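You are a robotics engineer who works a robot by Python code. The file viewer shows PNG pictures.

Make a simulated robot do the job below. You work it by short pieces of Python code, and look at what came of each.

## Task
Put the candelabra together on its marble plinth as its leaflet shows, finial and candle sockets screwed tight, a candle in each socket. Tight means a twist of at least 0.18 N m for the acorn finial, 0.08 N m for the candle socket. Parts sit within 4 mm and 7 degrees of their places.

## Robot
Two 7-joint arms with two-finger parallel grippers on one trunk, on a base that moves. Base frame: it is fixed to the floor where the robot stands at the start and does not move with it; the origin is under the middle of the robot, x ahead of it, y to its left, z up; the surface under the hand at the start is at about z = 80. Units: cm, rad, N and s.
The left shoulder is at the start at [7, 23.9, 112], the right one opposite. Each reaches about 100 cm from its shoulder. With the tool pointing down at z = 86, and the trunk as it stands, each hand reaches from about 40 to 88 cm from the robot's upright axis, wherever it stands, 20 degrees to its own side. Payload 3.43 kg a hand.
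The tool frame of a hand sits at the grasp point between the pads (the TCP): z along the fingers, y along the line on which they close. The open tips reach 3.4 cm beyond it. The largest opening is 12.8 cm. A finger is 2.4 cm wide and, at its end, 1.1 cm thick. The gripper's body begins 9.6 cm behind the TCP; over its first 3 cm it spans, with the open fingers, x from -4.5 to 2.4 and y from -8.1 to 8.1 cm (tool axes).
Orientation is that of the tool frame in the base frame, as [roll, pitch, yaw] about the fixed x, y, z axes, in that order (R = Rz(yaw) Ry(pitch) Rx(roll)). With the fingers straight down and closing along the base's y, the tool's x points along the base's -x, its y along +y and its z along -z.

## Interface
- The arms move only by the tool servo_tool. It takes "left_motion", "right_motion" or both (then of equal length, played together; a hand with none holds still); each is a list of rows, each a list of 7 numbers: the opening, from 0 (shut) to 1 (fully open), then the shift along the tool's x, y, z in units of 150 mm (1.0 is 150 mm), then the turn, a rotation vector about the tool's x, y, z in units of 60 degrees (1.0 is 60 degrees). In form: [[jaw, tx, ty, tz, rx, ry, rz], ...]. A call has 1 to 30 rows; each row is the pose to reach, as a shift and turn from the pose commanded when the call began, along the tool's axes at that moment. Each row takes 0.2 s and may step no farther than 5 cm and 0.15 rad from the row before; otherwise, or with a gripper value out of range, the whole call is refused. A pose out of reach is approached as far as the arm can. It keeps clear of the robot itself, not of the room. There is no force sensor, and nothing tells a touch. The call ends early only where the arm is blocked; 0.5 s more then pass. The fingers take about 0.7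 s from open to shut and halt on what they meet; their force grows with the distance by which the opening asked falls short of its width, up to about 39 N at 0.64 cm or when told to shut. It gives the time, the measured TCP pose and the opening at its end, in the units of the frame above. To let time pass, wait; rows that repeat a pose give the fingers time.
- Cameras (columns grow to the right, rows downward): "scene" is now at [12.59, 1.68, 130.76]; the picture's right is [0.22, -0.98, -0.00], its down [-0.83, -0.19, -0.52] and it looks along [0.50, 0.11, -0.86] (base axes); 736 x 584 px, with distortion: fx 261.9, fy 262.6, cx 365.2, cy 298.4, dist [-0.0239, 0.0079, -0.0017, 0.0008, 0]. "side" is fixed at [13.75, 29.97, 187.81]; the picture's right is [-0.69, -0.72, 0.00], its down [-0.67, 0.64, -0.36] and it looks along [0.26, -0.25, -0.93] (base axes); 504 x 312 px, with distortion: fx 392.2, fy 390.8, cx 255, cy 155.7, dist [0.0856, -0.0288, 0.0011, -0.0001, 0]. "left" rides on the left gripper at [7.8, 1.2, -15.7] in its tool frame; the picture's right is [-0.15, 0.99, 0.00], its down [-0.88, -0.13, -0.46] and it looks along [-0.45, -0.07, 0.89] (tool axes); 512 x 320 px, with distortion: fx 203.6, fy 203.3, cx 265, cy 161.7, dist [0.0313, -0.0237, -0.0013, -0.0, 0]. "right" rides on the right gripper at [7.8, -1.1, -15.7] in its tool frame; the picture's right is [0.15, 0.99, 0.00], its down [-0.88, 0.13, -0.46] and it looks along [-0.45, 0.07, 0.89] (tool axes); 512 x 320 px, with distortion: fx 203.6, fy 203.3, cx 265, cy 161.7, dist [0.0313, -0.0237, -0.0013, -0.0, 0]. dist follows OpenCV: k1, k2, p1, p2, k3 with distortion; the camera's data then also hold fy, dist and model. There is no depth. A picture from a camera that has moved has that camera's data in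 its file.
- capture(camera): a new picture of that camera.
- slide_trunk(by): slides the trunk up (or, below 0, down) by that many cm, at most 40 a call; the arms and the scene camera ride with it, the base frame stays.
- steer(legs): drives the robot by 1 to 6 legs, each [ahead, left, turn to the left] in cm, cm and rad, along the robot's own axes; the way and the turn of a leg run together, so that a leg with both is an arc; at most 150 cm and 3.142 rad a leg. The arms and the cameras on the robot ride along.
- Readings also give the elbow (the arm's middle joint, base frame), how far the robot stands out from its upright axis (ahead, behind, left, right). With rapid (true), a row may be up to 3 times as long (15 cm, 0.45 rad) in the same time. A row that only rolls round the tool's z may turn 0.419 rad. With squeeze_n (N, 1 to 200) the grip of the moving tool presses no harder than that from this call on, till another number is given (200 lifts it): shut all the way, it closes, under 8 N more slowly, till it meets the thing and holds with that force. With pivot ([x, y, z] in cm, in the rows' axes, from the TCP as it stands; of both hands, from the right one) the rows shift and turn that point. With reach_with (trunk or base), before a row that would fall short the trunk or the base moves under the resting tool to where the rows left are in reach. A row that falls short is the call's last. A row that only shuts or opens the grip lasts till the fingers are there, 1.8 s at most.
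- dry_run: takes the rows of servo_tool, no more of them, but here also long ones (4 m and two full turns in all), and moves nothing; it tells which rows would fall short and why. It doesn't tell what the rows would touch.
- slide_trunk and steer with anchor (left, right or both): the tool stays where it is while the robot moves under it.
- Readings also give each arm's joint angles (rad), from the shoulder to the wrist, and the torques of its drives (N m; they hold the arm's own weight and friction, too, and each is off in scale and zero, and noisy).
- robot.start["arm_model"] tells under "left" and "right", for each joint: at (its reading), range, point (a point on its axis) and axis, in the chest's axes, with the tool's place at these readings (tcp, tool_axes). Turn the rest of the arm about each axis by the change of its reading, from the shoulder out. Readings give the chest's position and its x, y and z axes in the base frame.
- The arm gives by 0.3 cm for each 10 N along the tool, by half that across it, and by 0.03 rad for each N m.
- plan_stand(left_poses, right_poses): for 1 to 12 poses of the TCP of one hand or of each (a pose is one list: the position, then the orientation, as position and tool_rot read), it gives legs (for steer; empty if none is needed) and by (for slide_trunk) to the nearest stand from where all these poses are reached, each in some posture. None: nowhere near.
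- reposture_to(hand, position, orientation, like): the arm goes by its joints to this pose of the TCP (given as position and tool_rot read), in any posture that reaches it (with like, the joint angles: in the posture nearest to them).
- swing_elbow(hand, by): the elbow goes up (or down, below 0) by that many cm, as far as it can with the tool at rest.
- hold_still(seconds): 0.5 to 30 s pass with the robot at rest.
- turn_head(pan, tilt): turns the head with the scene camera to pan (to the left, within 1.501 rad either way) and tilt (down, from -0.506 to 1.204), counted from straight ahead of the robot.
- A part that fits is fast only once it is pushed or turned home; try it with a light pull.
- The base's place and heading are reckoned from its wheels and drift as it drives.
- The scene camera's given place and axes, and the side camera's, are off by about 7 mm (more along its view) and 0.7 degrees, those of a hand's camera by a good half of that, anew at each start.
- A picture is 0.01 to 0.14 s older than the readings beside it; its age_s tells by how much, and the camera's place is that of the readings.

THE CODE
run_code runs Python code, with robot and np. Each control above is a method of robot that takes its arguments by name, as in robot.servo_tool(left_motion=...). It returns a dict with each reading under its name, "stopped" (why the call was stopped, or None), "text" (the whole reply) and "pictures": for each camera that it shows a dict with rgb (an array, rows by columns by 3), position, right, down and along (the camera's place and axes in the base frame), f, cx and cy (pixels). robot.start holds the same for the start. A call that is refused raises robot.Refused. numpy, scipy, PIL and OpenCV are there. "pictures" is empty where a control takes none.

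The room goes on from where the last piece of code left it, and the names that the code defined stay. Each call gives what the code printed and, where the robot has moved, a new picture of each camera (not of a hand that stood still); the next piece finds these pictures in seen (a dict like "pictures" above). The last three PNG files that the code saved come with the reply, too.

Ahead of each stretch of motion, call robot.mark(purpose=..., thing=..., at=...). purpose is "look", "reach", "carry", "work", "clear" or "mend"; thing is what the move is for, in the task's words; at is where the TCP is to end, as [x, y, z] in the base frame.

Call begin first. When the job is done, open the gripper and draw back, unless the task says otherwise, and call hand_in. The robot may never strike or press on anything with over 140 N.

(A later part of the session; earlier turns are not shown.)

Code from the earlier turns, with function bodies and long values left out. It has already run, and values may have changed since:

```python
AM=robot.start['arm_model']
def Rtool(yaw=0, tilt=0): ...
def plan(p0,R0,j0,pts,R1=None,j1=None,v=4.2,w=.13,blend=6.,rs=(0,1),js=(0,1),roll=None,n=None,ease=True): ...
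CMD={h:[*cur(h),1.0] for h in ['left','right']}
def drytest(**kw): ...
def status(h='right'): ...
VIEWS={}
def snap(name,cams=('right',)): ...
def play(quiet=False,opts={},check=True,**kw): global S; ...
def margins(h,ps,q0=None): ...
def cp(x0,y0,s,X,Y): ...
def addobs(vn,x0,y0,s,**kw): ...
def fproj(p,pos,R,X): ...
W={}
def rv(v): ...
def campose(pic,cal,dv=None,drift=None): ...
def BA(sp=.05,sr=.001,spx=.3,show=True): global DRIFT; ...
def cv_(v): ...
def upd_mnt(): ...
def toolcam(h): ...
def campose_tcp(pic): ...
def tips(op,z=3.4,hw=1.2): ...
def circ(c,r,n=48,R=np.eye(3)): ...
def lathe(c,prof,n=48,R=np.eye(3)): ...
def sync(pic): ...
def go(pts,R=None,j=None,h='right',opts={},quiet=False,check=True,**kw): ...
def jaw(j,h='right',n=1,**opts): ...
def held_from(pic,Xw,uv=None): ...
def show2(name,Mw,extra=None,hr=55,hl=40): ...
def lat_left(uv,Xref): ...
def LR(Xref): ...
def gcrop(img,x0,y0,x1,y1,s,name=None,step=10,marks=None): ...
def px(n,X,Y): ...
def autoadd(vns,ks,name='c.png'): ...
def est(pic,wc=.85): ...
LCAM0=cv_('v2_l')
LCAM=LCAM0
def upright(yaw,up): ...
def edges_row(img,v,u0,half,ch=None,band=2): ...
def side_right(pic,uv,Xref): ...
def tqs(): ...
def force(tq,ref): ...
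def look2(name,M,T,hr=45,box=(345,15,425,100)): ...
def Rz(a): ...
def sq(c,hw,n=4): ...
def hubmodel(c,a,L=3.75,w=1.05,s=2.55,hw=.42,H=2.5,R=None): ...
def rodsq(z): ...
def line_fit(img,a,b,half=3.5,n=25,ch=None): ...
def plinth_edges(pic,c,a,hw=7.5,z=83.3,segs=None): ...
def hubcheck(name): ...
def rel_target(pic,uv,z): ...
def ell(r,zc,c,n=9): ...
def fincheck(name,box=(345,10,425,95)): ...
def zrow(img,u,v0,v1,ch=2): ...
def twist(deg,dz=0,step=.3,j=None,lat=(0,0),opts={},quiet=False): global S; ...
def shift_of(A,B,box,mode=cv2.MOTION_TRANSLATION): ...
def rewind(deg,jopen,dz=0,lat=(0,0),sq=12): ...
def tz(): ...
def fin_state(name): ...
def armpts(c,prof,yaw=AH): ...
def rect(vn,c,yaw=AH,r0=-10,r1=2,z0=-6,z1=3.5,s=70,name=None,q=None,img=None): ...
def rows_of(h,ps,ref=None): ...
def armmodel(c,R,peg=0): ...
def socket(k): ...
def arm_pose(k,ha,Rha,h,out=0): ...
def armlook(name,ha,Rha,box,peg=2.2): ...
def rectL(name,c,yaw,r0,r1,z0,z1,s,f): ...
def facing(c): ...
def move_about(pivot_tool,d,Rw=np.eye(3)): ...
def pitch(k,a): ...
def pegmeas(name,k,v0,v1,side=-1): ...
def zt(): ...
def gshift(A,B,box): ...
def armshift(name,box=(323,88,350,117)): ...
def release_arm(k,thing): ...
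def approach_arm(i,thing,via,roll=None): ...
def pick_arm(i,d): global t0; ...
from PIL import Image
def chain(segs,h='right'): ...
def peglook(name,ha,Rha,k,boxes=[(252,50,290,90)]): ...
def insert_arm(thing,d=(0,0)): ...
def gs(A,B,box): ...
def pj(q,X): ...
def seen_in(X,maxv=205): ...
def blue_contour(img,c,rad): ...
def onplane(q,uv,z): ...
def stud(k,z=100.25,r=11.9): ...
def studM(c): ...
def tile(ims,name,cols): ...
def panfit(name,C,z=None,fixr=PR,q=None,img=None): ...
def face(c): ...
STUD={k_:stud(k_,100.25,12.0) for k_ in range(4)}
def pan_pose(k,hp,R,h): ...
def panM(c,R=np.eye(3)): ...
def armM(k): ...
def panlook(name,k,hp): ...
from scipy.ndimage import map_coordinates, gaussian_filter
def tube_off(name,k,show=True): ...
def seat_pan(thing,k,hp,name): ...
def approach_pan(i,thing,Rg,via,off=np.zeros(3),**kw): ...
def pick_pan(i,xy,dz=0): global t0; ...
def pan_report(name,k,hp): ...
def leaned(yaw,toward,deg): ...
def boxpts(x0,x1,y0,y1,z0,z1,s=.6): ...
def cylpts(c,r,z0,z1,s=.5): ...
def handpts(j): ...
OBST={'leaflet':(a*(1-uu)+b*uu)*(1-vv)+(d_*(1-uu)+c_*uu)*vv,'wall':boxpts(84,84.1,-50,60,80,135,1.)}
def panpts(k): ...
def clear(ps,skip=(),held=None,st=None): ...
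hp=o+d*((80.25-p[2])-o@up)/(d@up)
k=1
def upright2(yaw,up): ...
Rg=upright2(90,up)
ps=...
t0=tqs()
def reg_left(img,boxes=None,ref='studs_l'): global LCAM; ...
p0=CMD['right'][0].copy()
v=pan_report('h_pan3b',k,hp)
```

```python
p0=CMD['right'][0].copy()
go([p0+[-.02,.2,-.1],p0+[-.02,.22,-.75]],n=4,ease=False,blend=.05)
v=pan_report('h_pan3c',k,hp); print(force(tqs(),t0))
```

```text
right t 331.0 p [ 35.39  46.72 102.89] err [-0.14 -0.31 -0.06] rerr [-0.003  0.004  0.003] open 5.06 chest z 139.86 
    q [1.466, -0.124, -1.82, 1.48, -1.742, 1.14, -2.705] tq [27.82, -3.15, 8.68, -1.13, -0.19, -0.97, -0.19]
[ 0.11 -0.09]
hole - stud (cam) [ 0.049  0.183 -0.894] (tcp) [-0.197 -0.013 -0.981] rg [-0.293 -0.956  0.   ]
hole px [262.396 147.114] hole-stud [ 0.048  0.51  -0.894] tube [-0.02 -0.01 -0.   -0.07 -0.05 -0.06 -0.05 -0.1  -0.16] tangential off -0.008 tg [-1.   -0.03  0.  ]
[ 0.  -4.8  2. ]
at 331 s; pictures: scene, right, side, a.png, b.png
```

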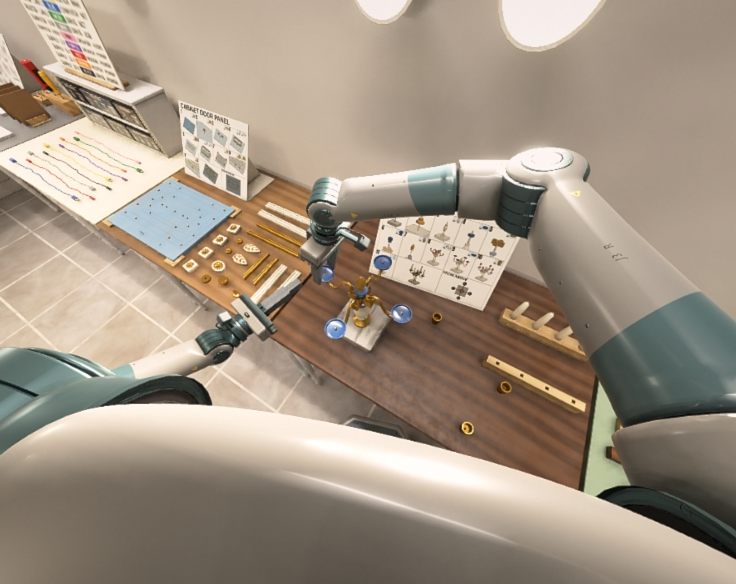

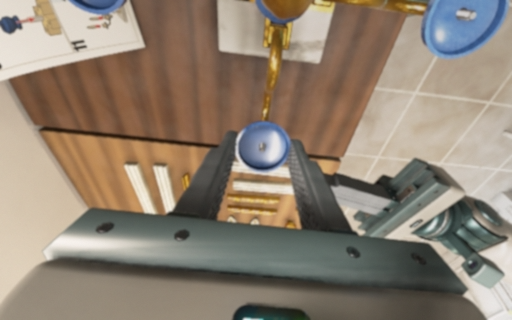

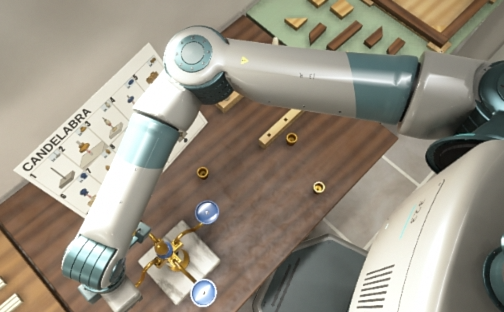

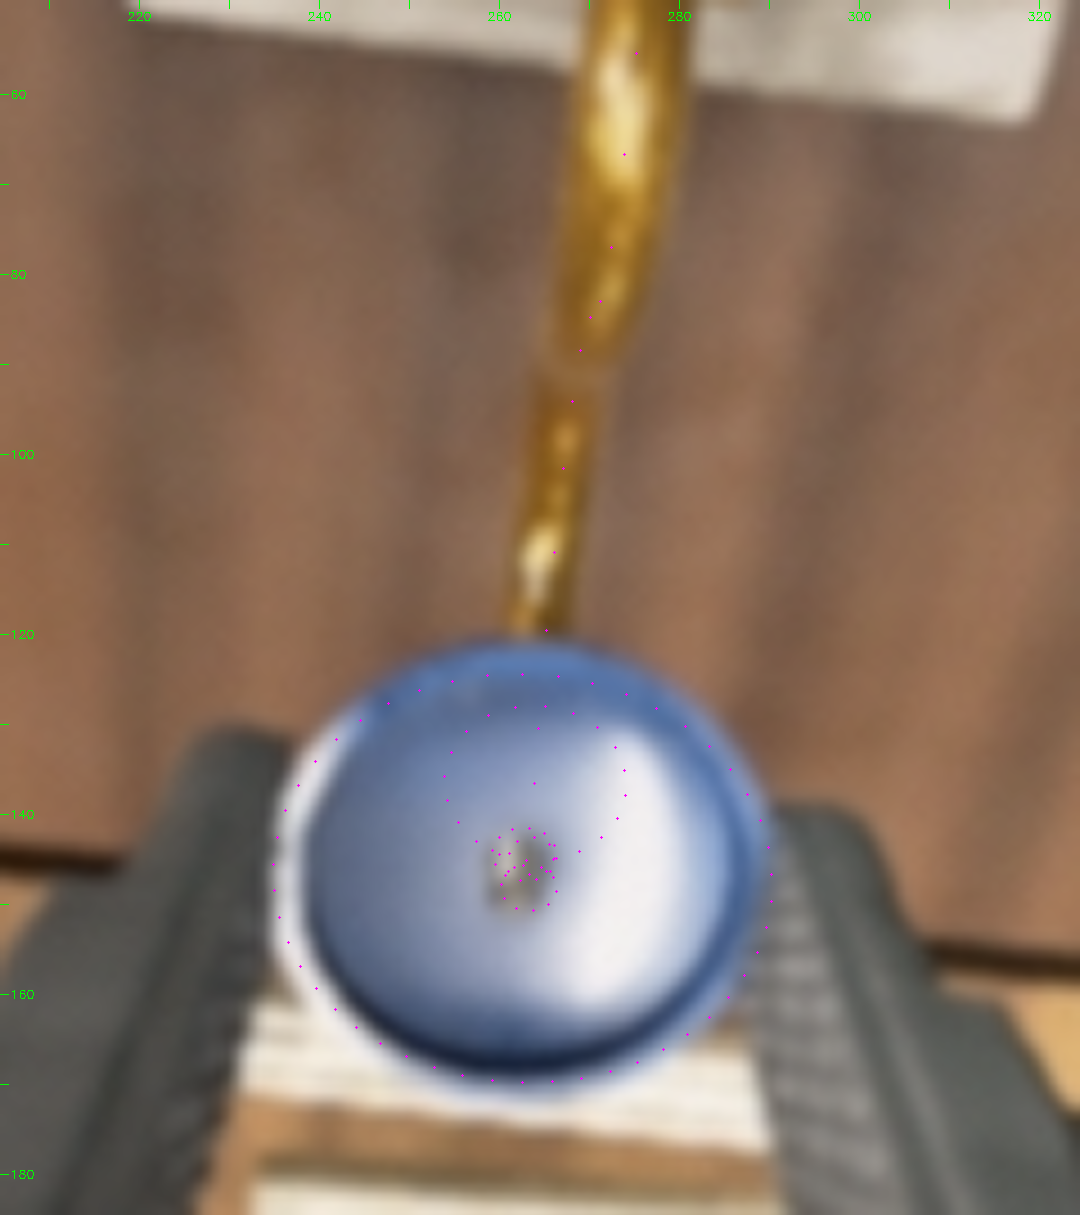

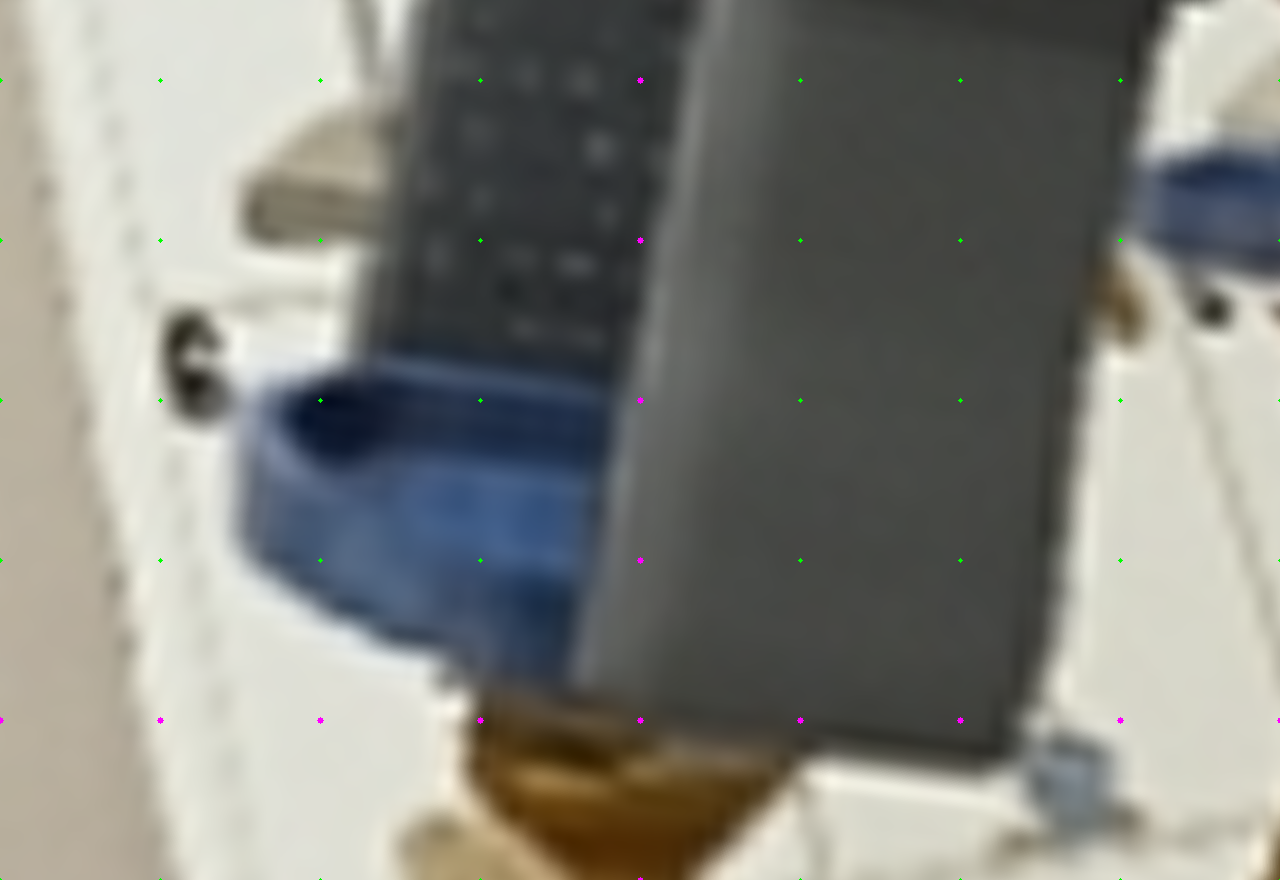

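```python
p0,R0,_=CMD['right']; p0=p0.copy()
go([p0+[0,-.13,-.12]],n=1,ease=False,quiet=True); print(force(tqs(),t0),zt())
p0=CMD['right'][0].copy()
robot.mark(purpose='clear',thing='fourth drip pan',at=list(map(float,p0+[0,0,4])))
play(check=False,quiet=True,right=[(p0,R0,6.0/12.8),(p0+[0,0,.05],R0,6.3/12.8)]); status()
v=snap('s_pan3',('right','left')); reg_left(v['left']['rgb'])
s=np.r_[STUD[k][:2],98.75]; rect(None,s,face(s),-4,4,-1,4.5,160,'b.png',q=LCAM,img=v['left']['rgb'])
print(AM['right']['range'])
s=np.r_[W['sockA'][:2],79.95]; rect(None,s,face(s),-2.5,2.5,-.7,4.3,200,'a.png',q=LCAM,img=VIEWS['studs_l']['rgb'])
print(seen_in(W['sockB'])[:5],seen_in(W['sockA'])[:5],seen_in(W['sockC'])[:4],seen_in(W['sockD'])[:4])
```

```text
[ 0.3 -1.4  1. ] 102.79
right t 332.5 p [ 35.46  46.77 102.83] err [-0.07 -0.13 -0.05] rerr [ 0.003 -0.003  0.002] open 6.28 chest z 139.67 
    q [1.468, -0.12, -1.824, 1.492, -1.754, 1.136, -2.695] tq [28.52, -0.87, 8.19, -0.6, 0.36, 0.0, -0.1]
[[-1.15192, 2.96706], [-0.40143, 2.56563], [-2.56563, 2.56563], [0.03491, 2.51327], [-2.86234, 2.86234], [-2.00713, 2.00713], [-3.00197, 3.00197]]
[(20.6, 80, 'g_arm1_r', array([226.,  68.])), (20.8, 78, 'g_arm2_r', array([303.,  80.])), (23.0, 62, 'g_arm3_r', array([376.,  91.])), (23.0, 62, 'g_arm3b_r', array([376.,  91.])), (23.4, 81, 'g_arm1b_r', array([231.,  66.]))] [(27.5, 24, 'g_foot_r', array([202., 183.])), (31.0, 33, 'v2_r', array([211., 151.])), (32.4, 39, 'g_arm1_r', array([429., 192.])), (34.3, 43, 'g_arm1b_r', array([415., 179.])), (35.4, 45, 'a_arm1_r', array([406., 175.]))] [(17.8, 65, 'g_hub_r', array([370.,  61.])), (19.2, 36, 'g_foot_r', array([355., 118.])), (21.0, 49, 'g_pan2_r', array([336., 197.])), (21.4, 70, 'a_hub_r', array([348.,  61.]))] [(18.1, 61, 'g_pan4_r', array([149.,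  96.])), (21.7, 66, 'a_pan4_r', array([176.,  92.])), (22.9, 38, 'g_pan3_r', array([57., 18.])), (52.0, 54, 's0_r', array([218., 185.]))]
at 332 s; pictures: scene, right, left, side, b.png, a.png
```

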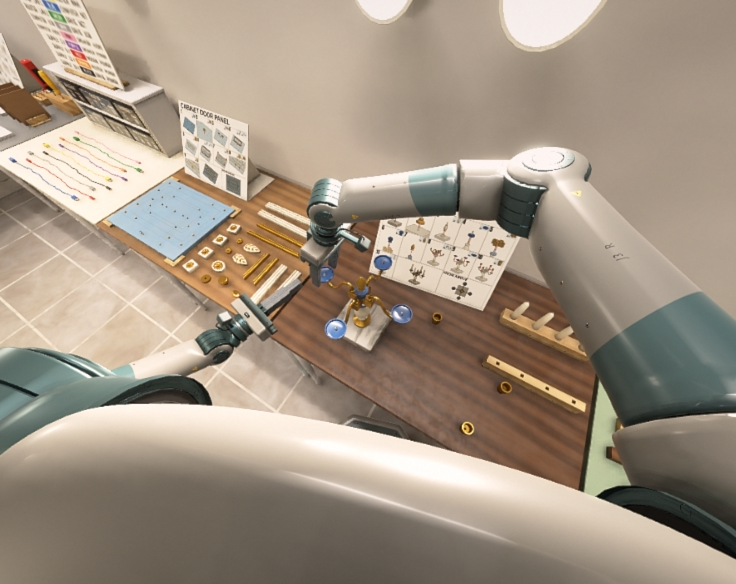

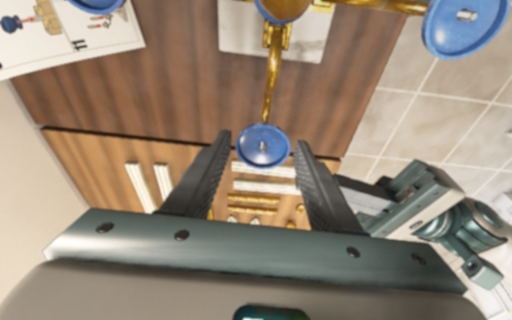

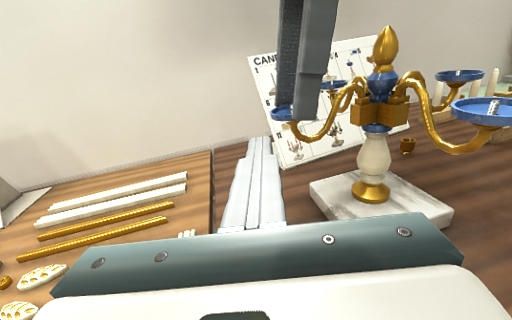

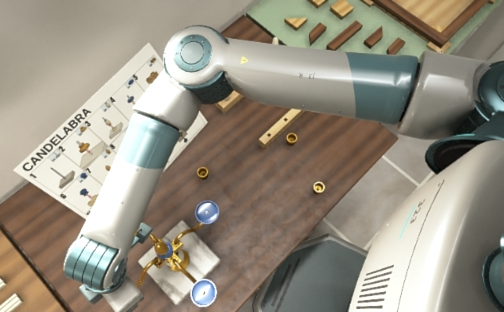

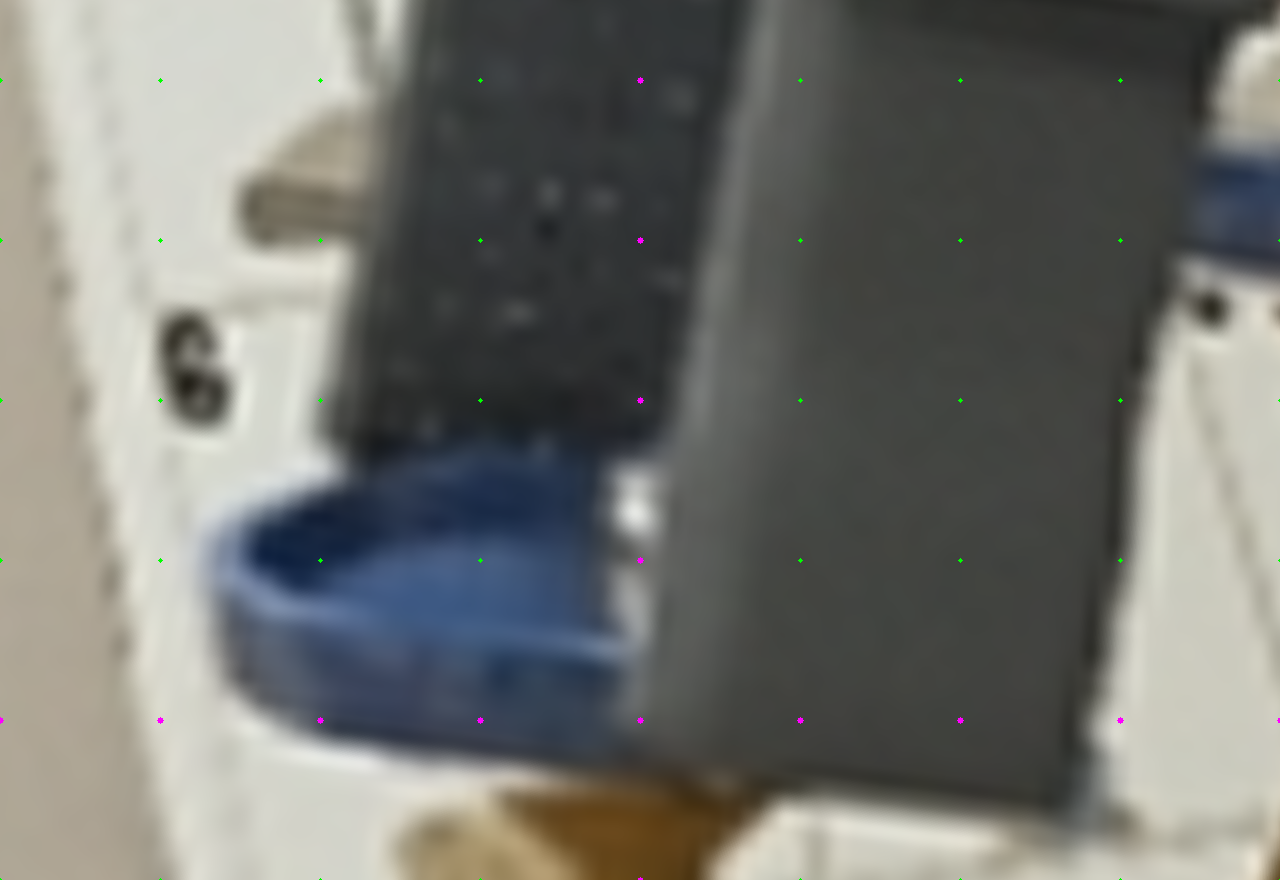

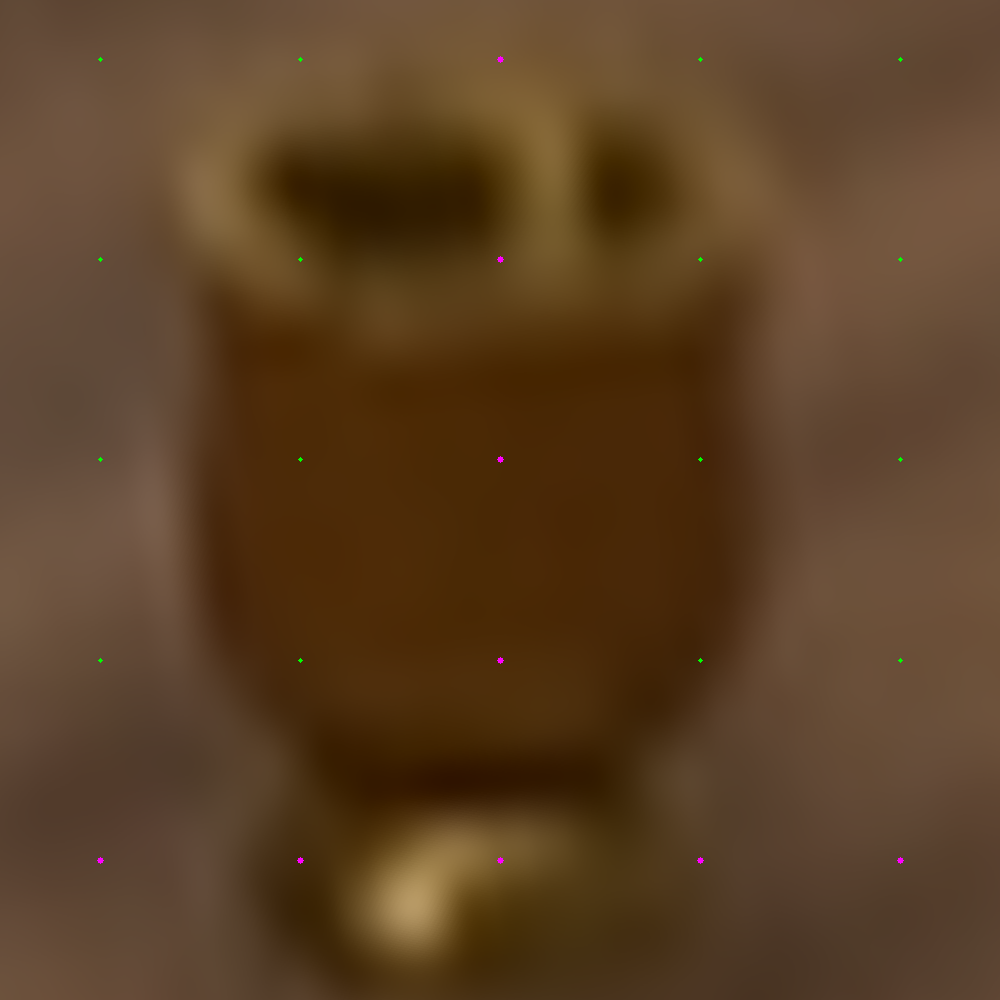

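```python
OBST['pan1']=panpts(1)
ims=[]
def rectR(n,X,r=2.4,z0=-1.2,z1=4.6,s=110):
    q=cv_(n); e=(np.array(X)-q['position'])*[1,1,0]; e/=np.linalg.norm(e)
    return Image.fromarray(rect(n,np.r_[X[:2],79.95],np.degrees(np.arctan2(-e[0],e[1])),-r,r,z0,z1,s))
for n,nm in [('g_foot_r','sockC'),('g_pan2_r','sockB'),('g_pan3_r','sockD'),('g_arm1_r','sockA'),('v2_r','sockA'),('g_ball_r','sockC')]:
    ims.append(rectR(n,W[nm]))
tile(ims,'a.png',3)
ims=[]
for n,nm in [('g_pan4_r','sockD'),('g_hub_r','sockC'),('g_arm2_r','sockB'),('h_pan1_r','sockA')]:
    q=cv_(n); c=pj(q,W[nm]-[0,0,1])[0]; gcrop(VIEWS[n]['rgb'],int(c[0])-30,int(c[1])-30,int(c[0])+30,int(c[1])+30,9,'t.png',marks=pj(q,np.vstack([circ(np.r_[W[nm][:2],83.3],1.5,24),circ(np.r_[W[nm][:2],83.3],1.1,24)]))); ims.append(Image.open('t.png').copy())
tile(ims,'b.png',2)
```

```text
at 332 s; pictures: a.png, t.png, b.png
```

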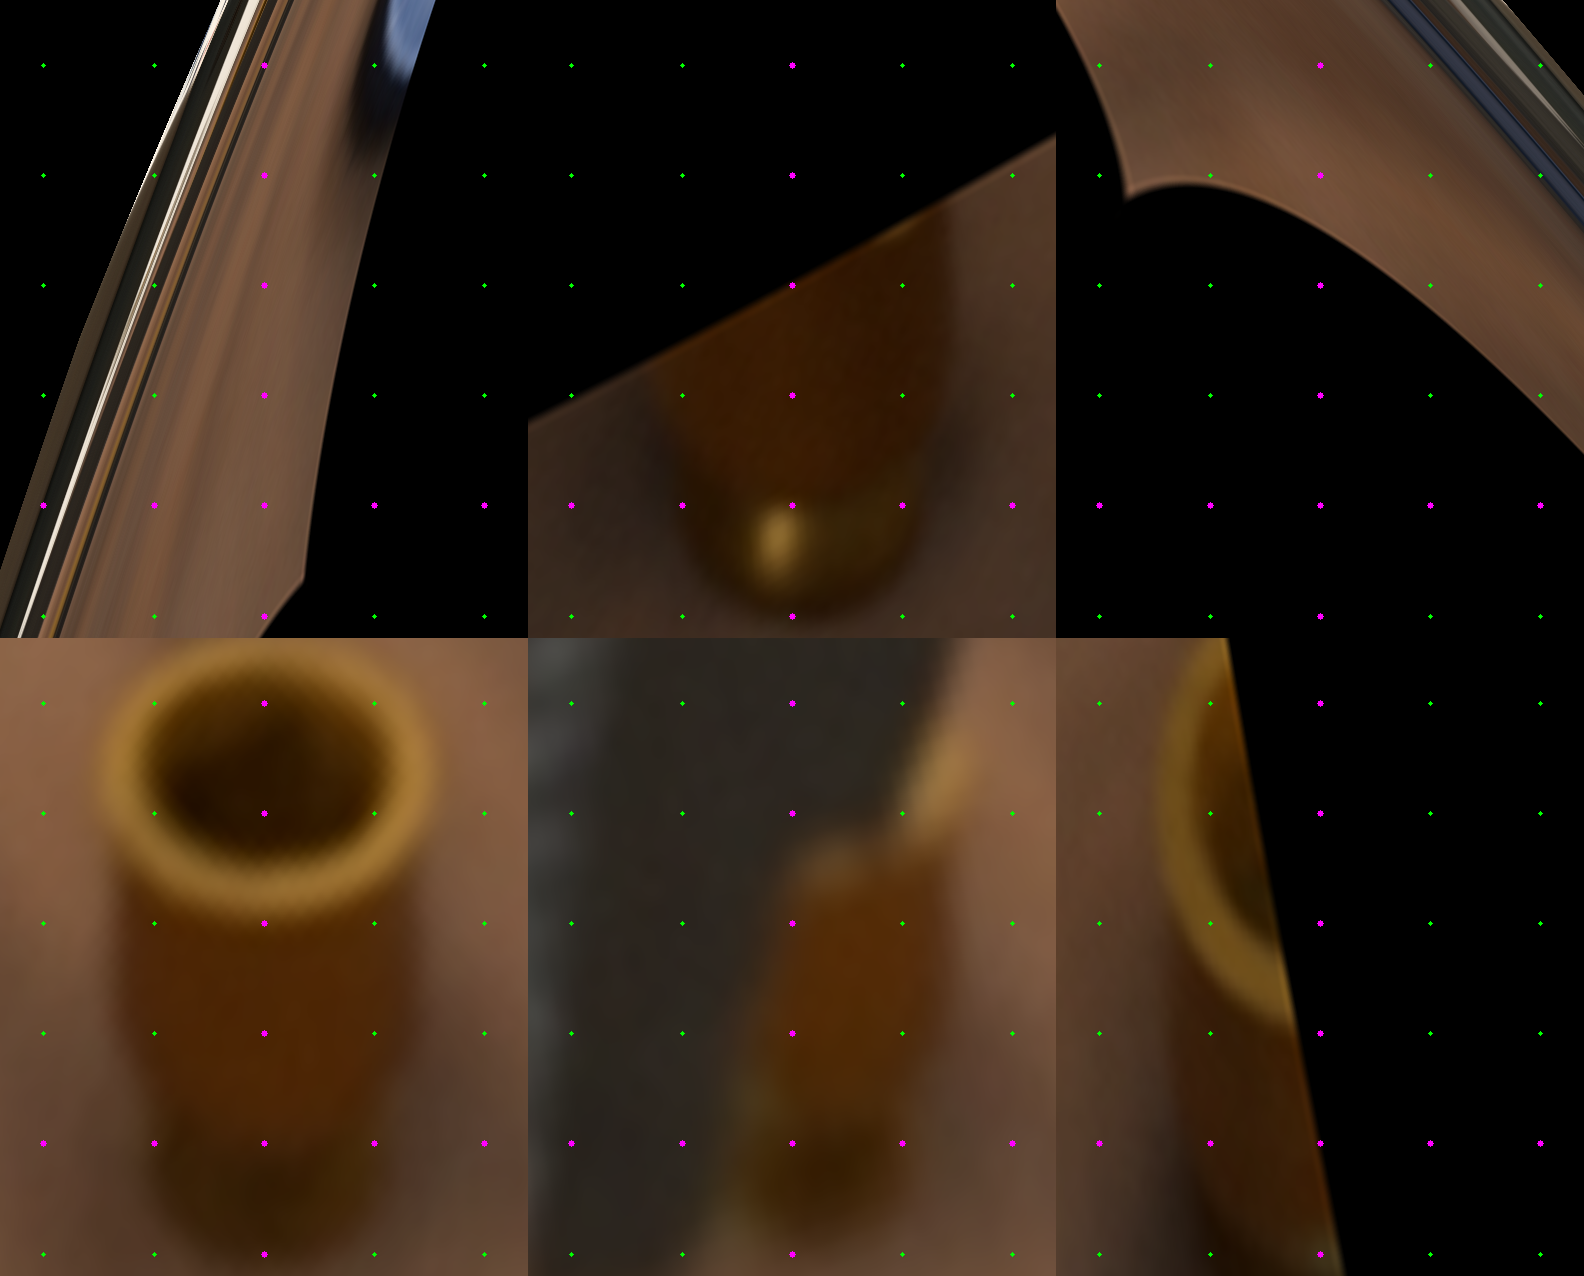

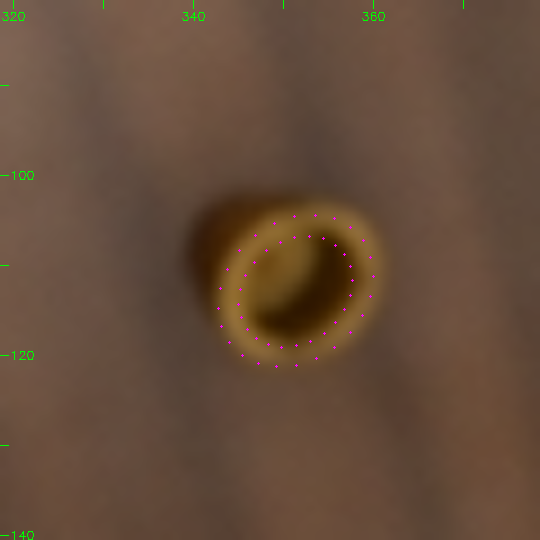

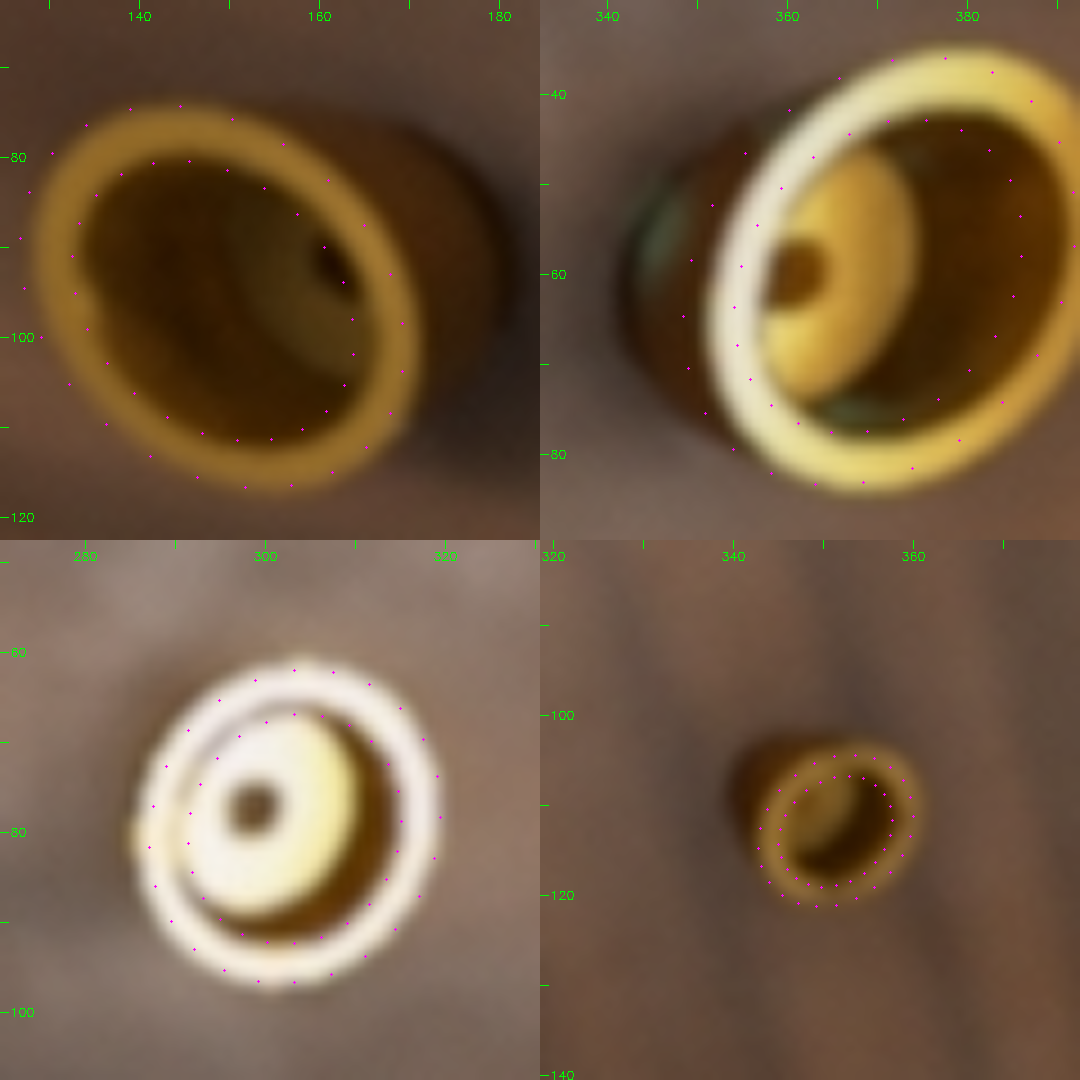

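```python
def ringfit(img,q,C,R=np.eye(3),radii=((1.13,1),(1.53,-1)),span=.45,free_z=False):
    "centre of a bright ring (the socket's lip) in the plane through C"
    from scipy.optimize import minimize
    I=img.astype(float); L=gaussian_filter(np.log(I[...,0]*.5+I[...,1]*.5+12),.6); Y=gaussian_filter((I[...,1]-I[...,2])/(I.sum(2)/3+30),.6)
    a=np.linspace(0,2*np.pi,48,endpoint=False); U=np.c_[np.cos(a),np.sin(a),0*a]@R.T
    def samp(A,P): uv=pj(q,P); return map_coordinates(A,[uv[:,1],uv[:,0]],order=1,mode='nearest')
    def cost(x):
        c=np.array(C)+R@np.r_[x[:2],x[2] if free_z else 0]; s=0
        for r,sg in radii:
            g=sg*(samp(L,c+U*(r+.07))-samp(L,c+U*(r-.07))); s+=np.tanh(g/.25).mean()
        return -s
    g=np.arange(-span,span+.01,.09); b=min(((cost([x,y,0]),x,y) for x in g for y in g))
    x0=np.array([b[1],b[2],0.]); s=minimize(cost,x0,method='Nelder-Mead',options=dict(initial_simplex=np.vstack([x0,x0+np.eye(3)*.05]),xatol=.002,fatol=1e-4))
    return np.array(C)+R@np.r_[s.x[:2],s.x[2] if free_z else 0],round(-s.fun,2)
for nm,vs in [('sockA',['h_pan1_r','g_arm1_r','h_pan2_r','h_arm4_r']),('sockB',['g_arm1_r','g_arm2_r','g_arm3_r','a_pan2_r']),('sockC',['g_hub_r','a_hub_r','h_pan2_r']),('sockD',['g_pan4_r','a_pan4_r'])]:
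    print(nm,[tuple(np.r_[ringfit(VIEWS[n]['rgb'],cv_(n),np.r_[W[nm][:2],83.35])[0][:2]].round(2).tolist()) for n in vs])
SZ=83.35; SGZ=84.85
SOCK={n:np.r_[W['sock'+n][:2],SZ] for n in 'ABCD'}
def approach_sock(n,thing,Rg,via,**kw):
    pg=np.r_[SOCK[n][:2],SGZ]
    a=dict(blend=3.5,rs=(.15,.85),js=(.3,.7),w=.14); a.update(kw)
    ps=plan(*CMD['right'],via+[pg+[0,0,9],pg+[0,0,3.6]],Rg,4.8/12.8,**a); cl=clear(ps); print(len(ps),min(margins('right',ps)),cl)
    assert all(d>1.2 or i<=1 for nm,(d,i) in cl.items())
    robot.mark(purpose='reach',thing=thing,at=list(map(float,pg)))
    play(right=ps)
    nm='a_sock'+n; v=snap(nm,('right','left')); q=cv_(nm+'_r')
    X,s=ringfit(v['right']['rgb'],q,SOCK[n]); pc=campose_tcp(v['right'])[0]; print(X,s,'from tcp',X-pc,'cam-cmd',pc-CMD['right'][0])
    gcrop(v['right']['rgb'],225,105,305,185,11,'a.png',marks=pj(q,np.vstack([circ(X,1.13,24),circ(X,1.53,24)])))
    gcrop(v['left']['rgb'],255,20,512,165,6,'b.png')
    return X,pc
p0=CMD['right'][0].copy()
X,pc=approach_sock('A','first candle socket',Rtool(60,0),[p0+[0,0,4.5],[44,43,108],[48,27,106.5]],rs=(.1,.6))
```

```text
sockA [(50.03, 15.58), (49.98, 15.52), (50.09, 15.4), (49.94, 15.56)]
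sockB [(40.01, -10.11), (40.09, -10.22), (40.07, -10.15), (40.26, -10.29)]
sockC [(24.58, -4.76), (24.55, -4.9), (24.51, -5.1)]
sockD [(71.21, -24.2), (71.37, -24.35)]
15 54.0 {'column': (4.0, 5), 'arm0': (2.9, 6), 'stud0': (3.5, 5), 'arm1': (3.2, 0), 'stud1': (2.8, 1), 'lefthand': (2.8, 0), 'pan0': (3.7, 6), 'pan1': (0.5, 0)}
right t 336.2 p [50.03 15.27 88.28] err [ 0.1  -0.21 -0.17] rerr [-0.001 -0.001 -0.002] open 4.81 chest z 139.65 
    q [1.326, 0.466, -1.997, 1.686, -1.888, 1.08, -2.485] tq [27.16, 0.33, 6.93, 1.47, 0.29, 0.23, -0.02]
[50.017 15.519 83.35 ] 1.57 from tcp [-0.083  0.139 -4.992] cam-cmd [ 0.172 -0.102 -0.108]
at 336 s; pictures: scene, right, side, a.png, b.png
```

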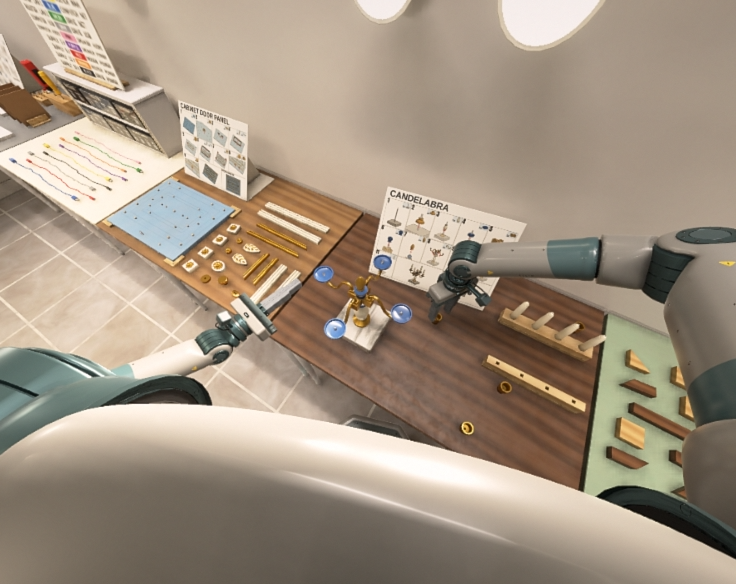

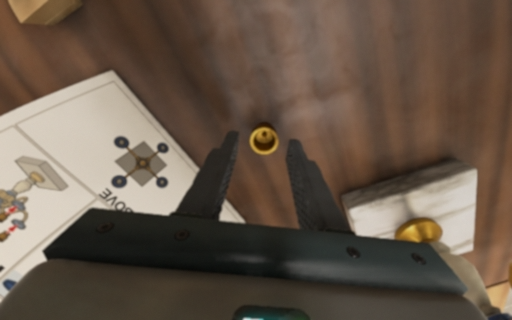

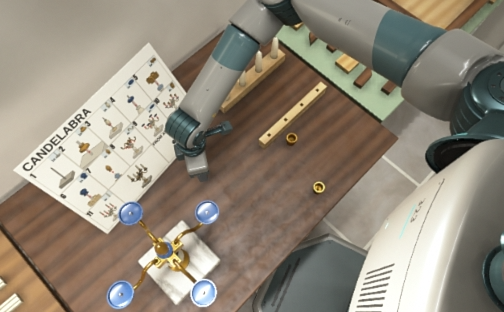

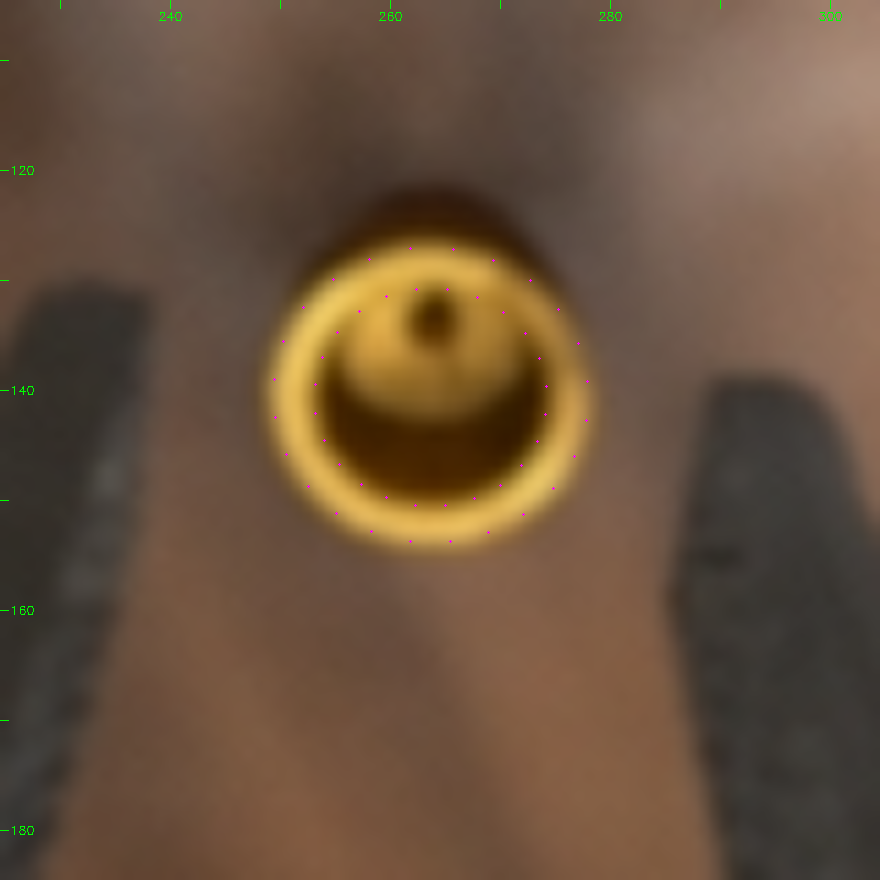

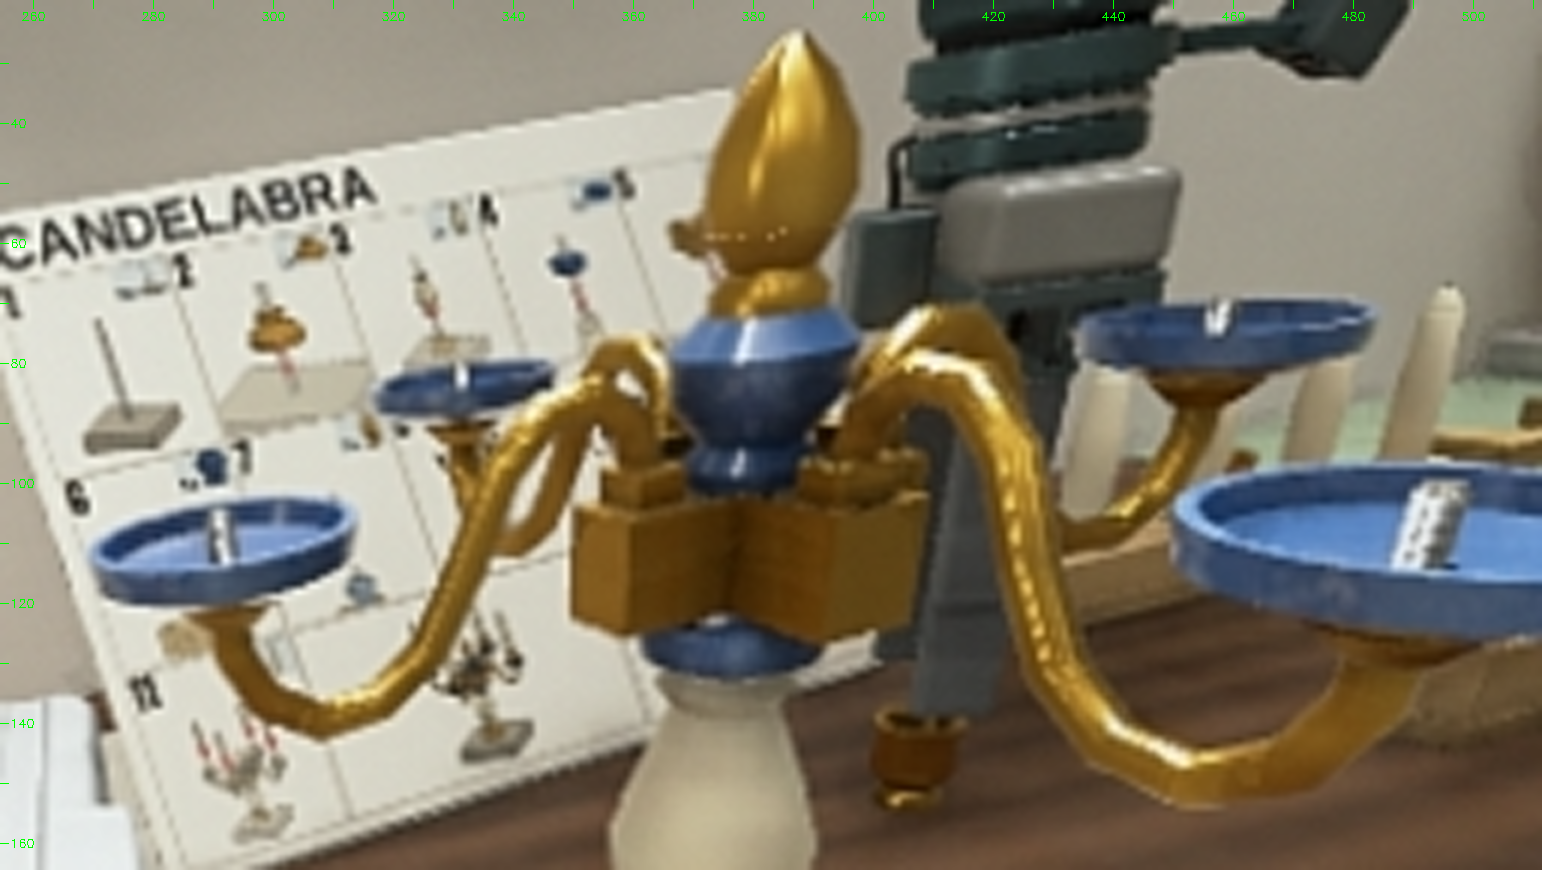

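```python
def pick_sock(n,xy,dz=0,sq=16):
    global t0
    go([[xy[0],xy[1],SGZ+dz]],v=1.5,j=4.0/12.8,quiet=True); t0=tqs()
    jaw(0,n=2,squeeze_n=sq); print(force(tqs(),t0))
    v=snap('g_sock'+n,('right',)); pic=v['right']
    p,R=est(pic,.5); up=R.T@[0,0,1.]
    hs,s=ringfit(pic['rgb'],toolcam('right'),np.array([0,0,p[2]-SZ]),radii=((1.13,1),(1.57,-1))); print('lip in hand',hs,s,up)
    gcrop(pic['rgb'],225,115,305,195,11,'a.png',marks=pj(toolcam('right'),np.vstack([circ(hs,1.13,24),circ(hs,1.57,24),circ(hs-up*2.0,.3,10),circ(hs-up*2.0,1.1,24)])))
    return hs,up
hs,up=pick_sock('A',(49.97,15.57),.05)
v=snap('g_sockA',('left',)); reg_left(v['left']['rgb'])
s=np.r_[SOCK['A'][:2],79.95]; rect(None,s,face(s),-3.5,3.5,-.7,5,150,'b.png',q=LCAM,img=v['left']['rgb']);
```

```text
right t 339.2 p [50.15 15.54 84.95] err [ 0.18 -0.03  0.05] rerr [-0.001  0.002  0.   ] open 2.82 chest z 139.65 
    q [1.272, 0.44, -2.004, 1.609, -1.908, 1.04, -2.513] tq [26.06, 1.19, 6.28, 1.29, 0.31, 0.12, -0.06]
[ 0.1 -0.6  2.8]
lip in hand [0.182 0.016 1.58 ] 1.7 [ 0.002  0.001 -1.   ]
at 339 s; pictures: scene, right, side, a.png, b.png
```

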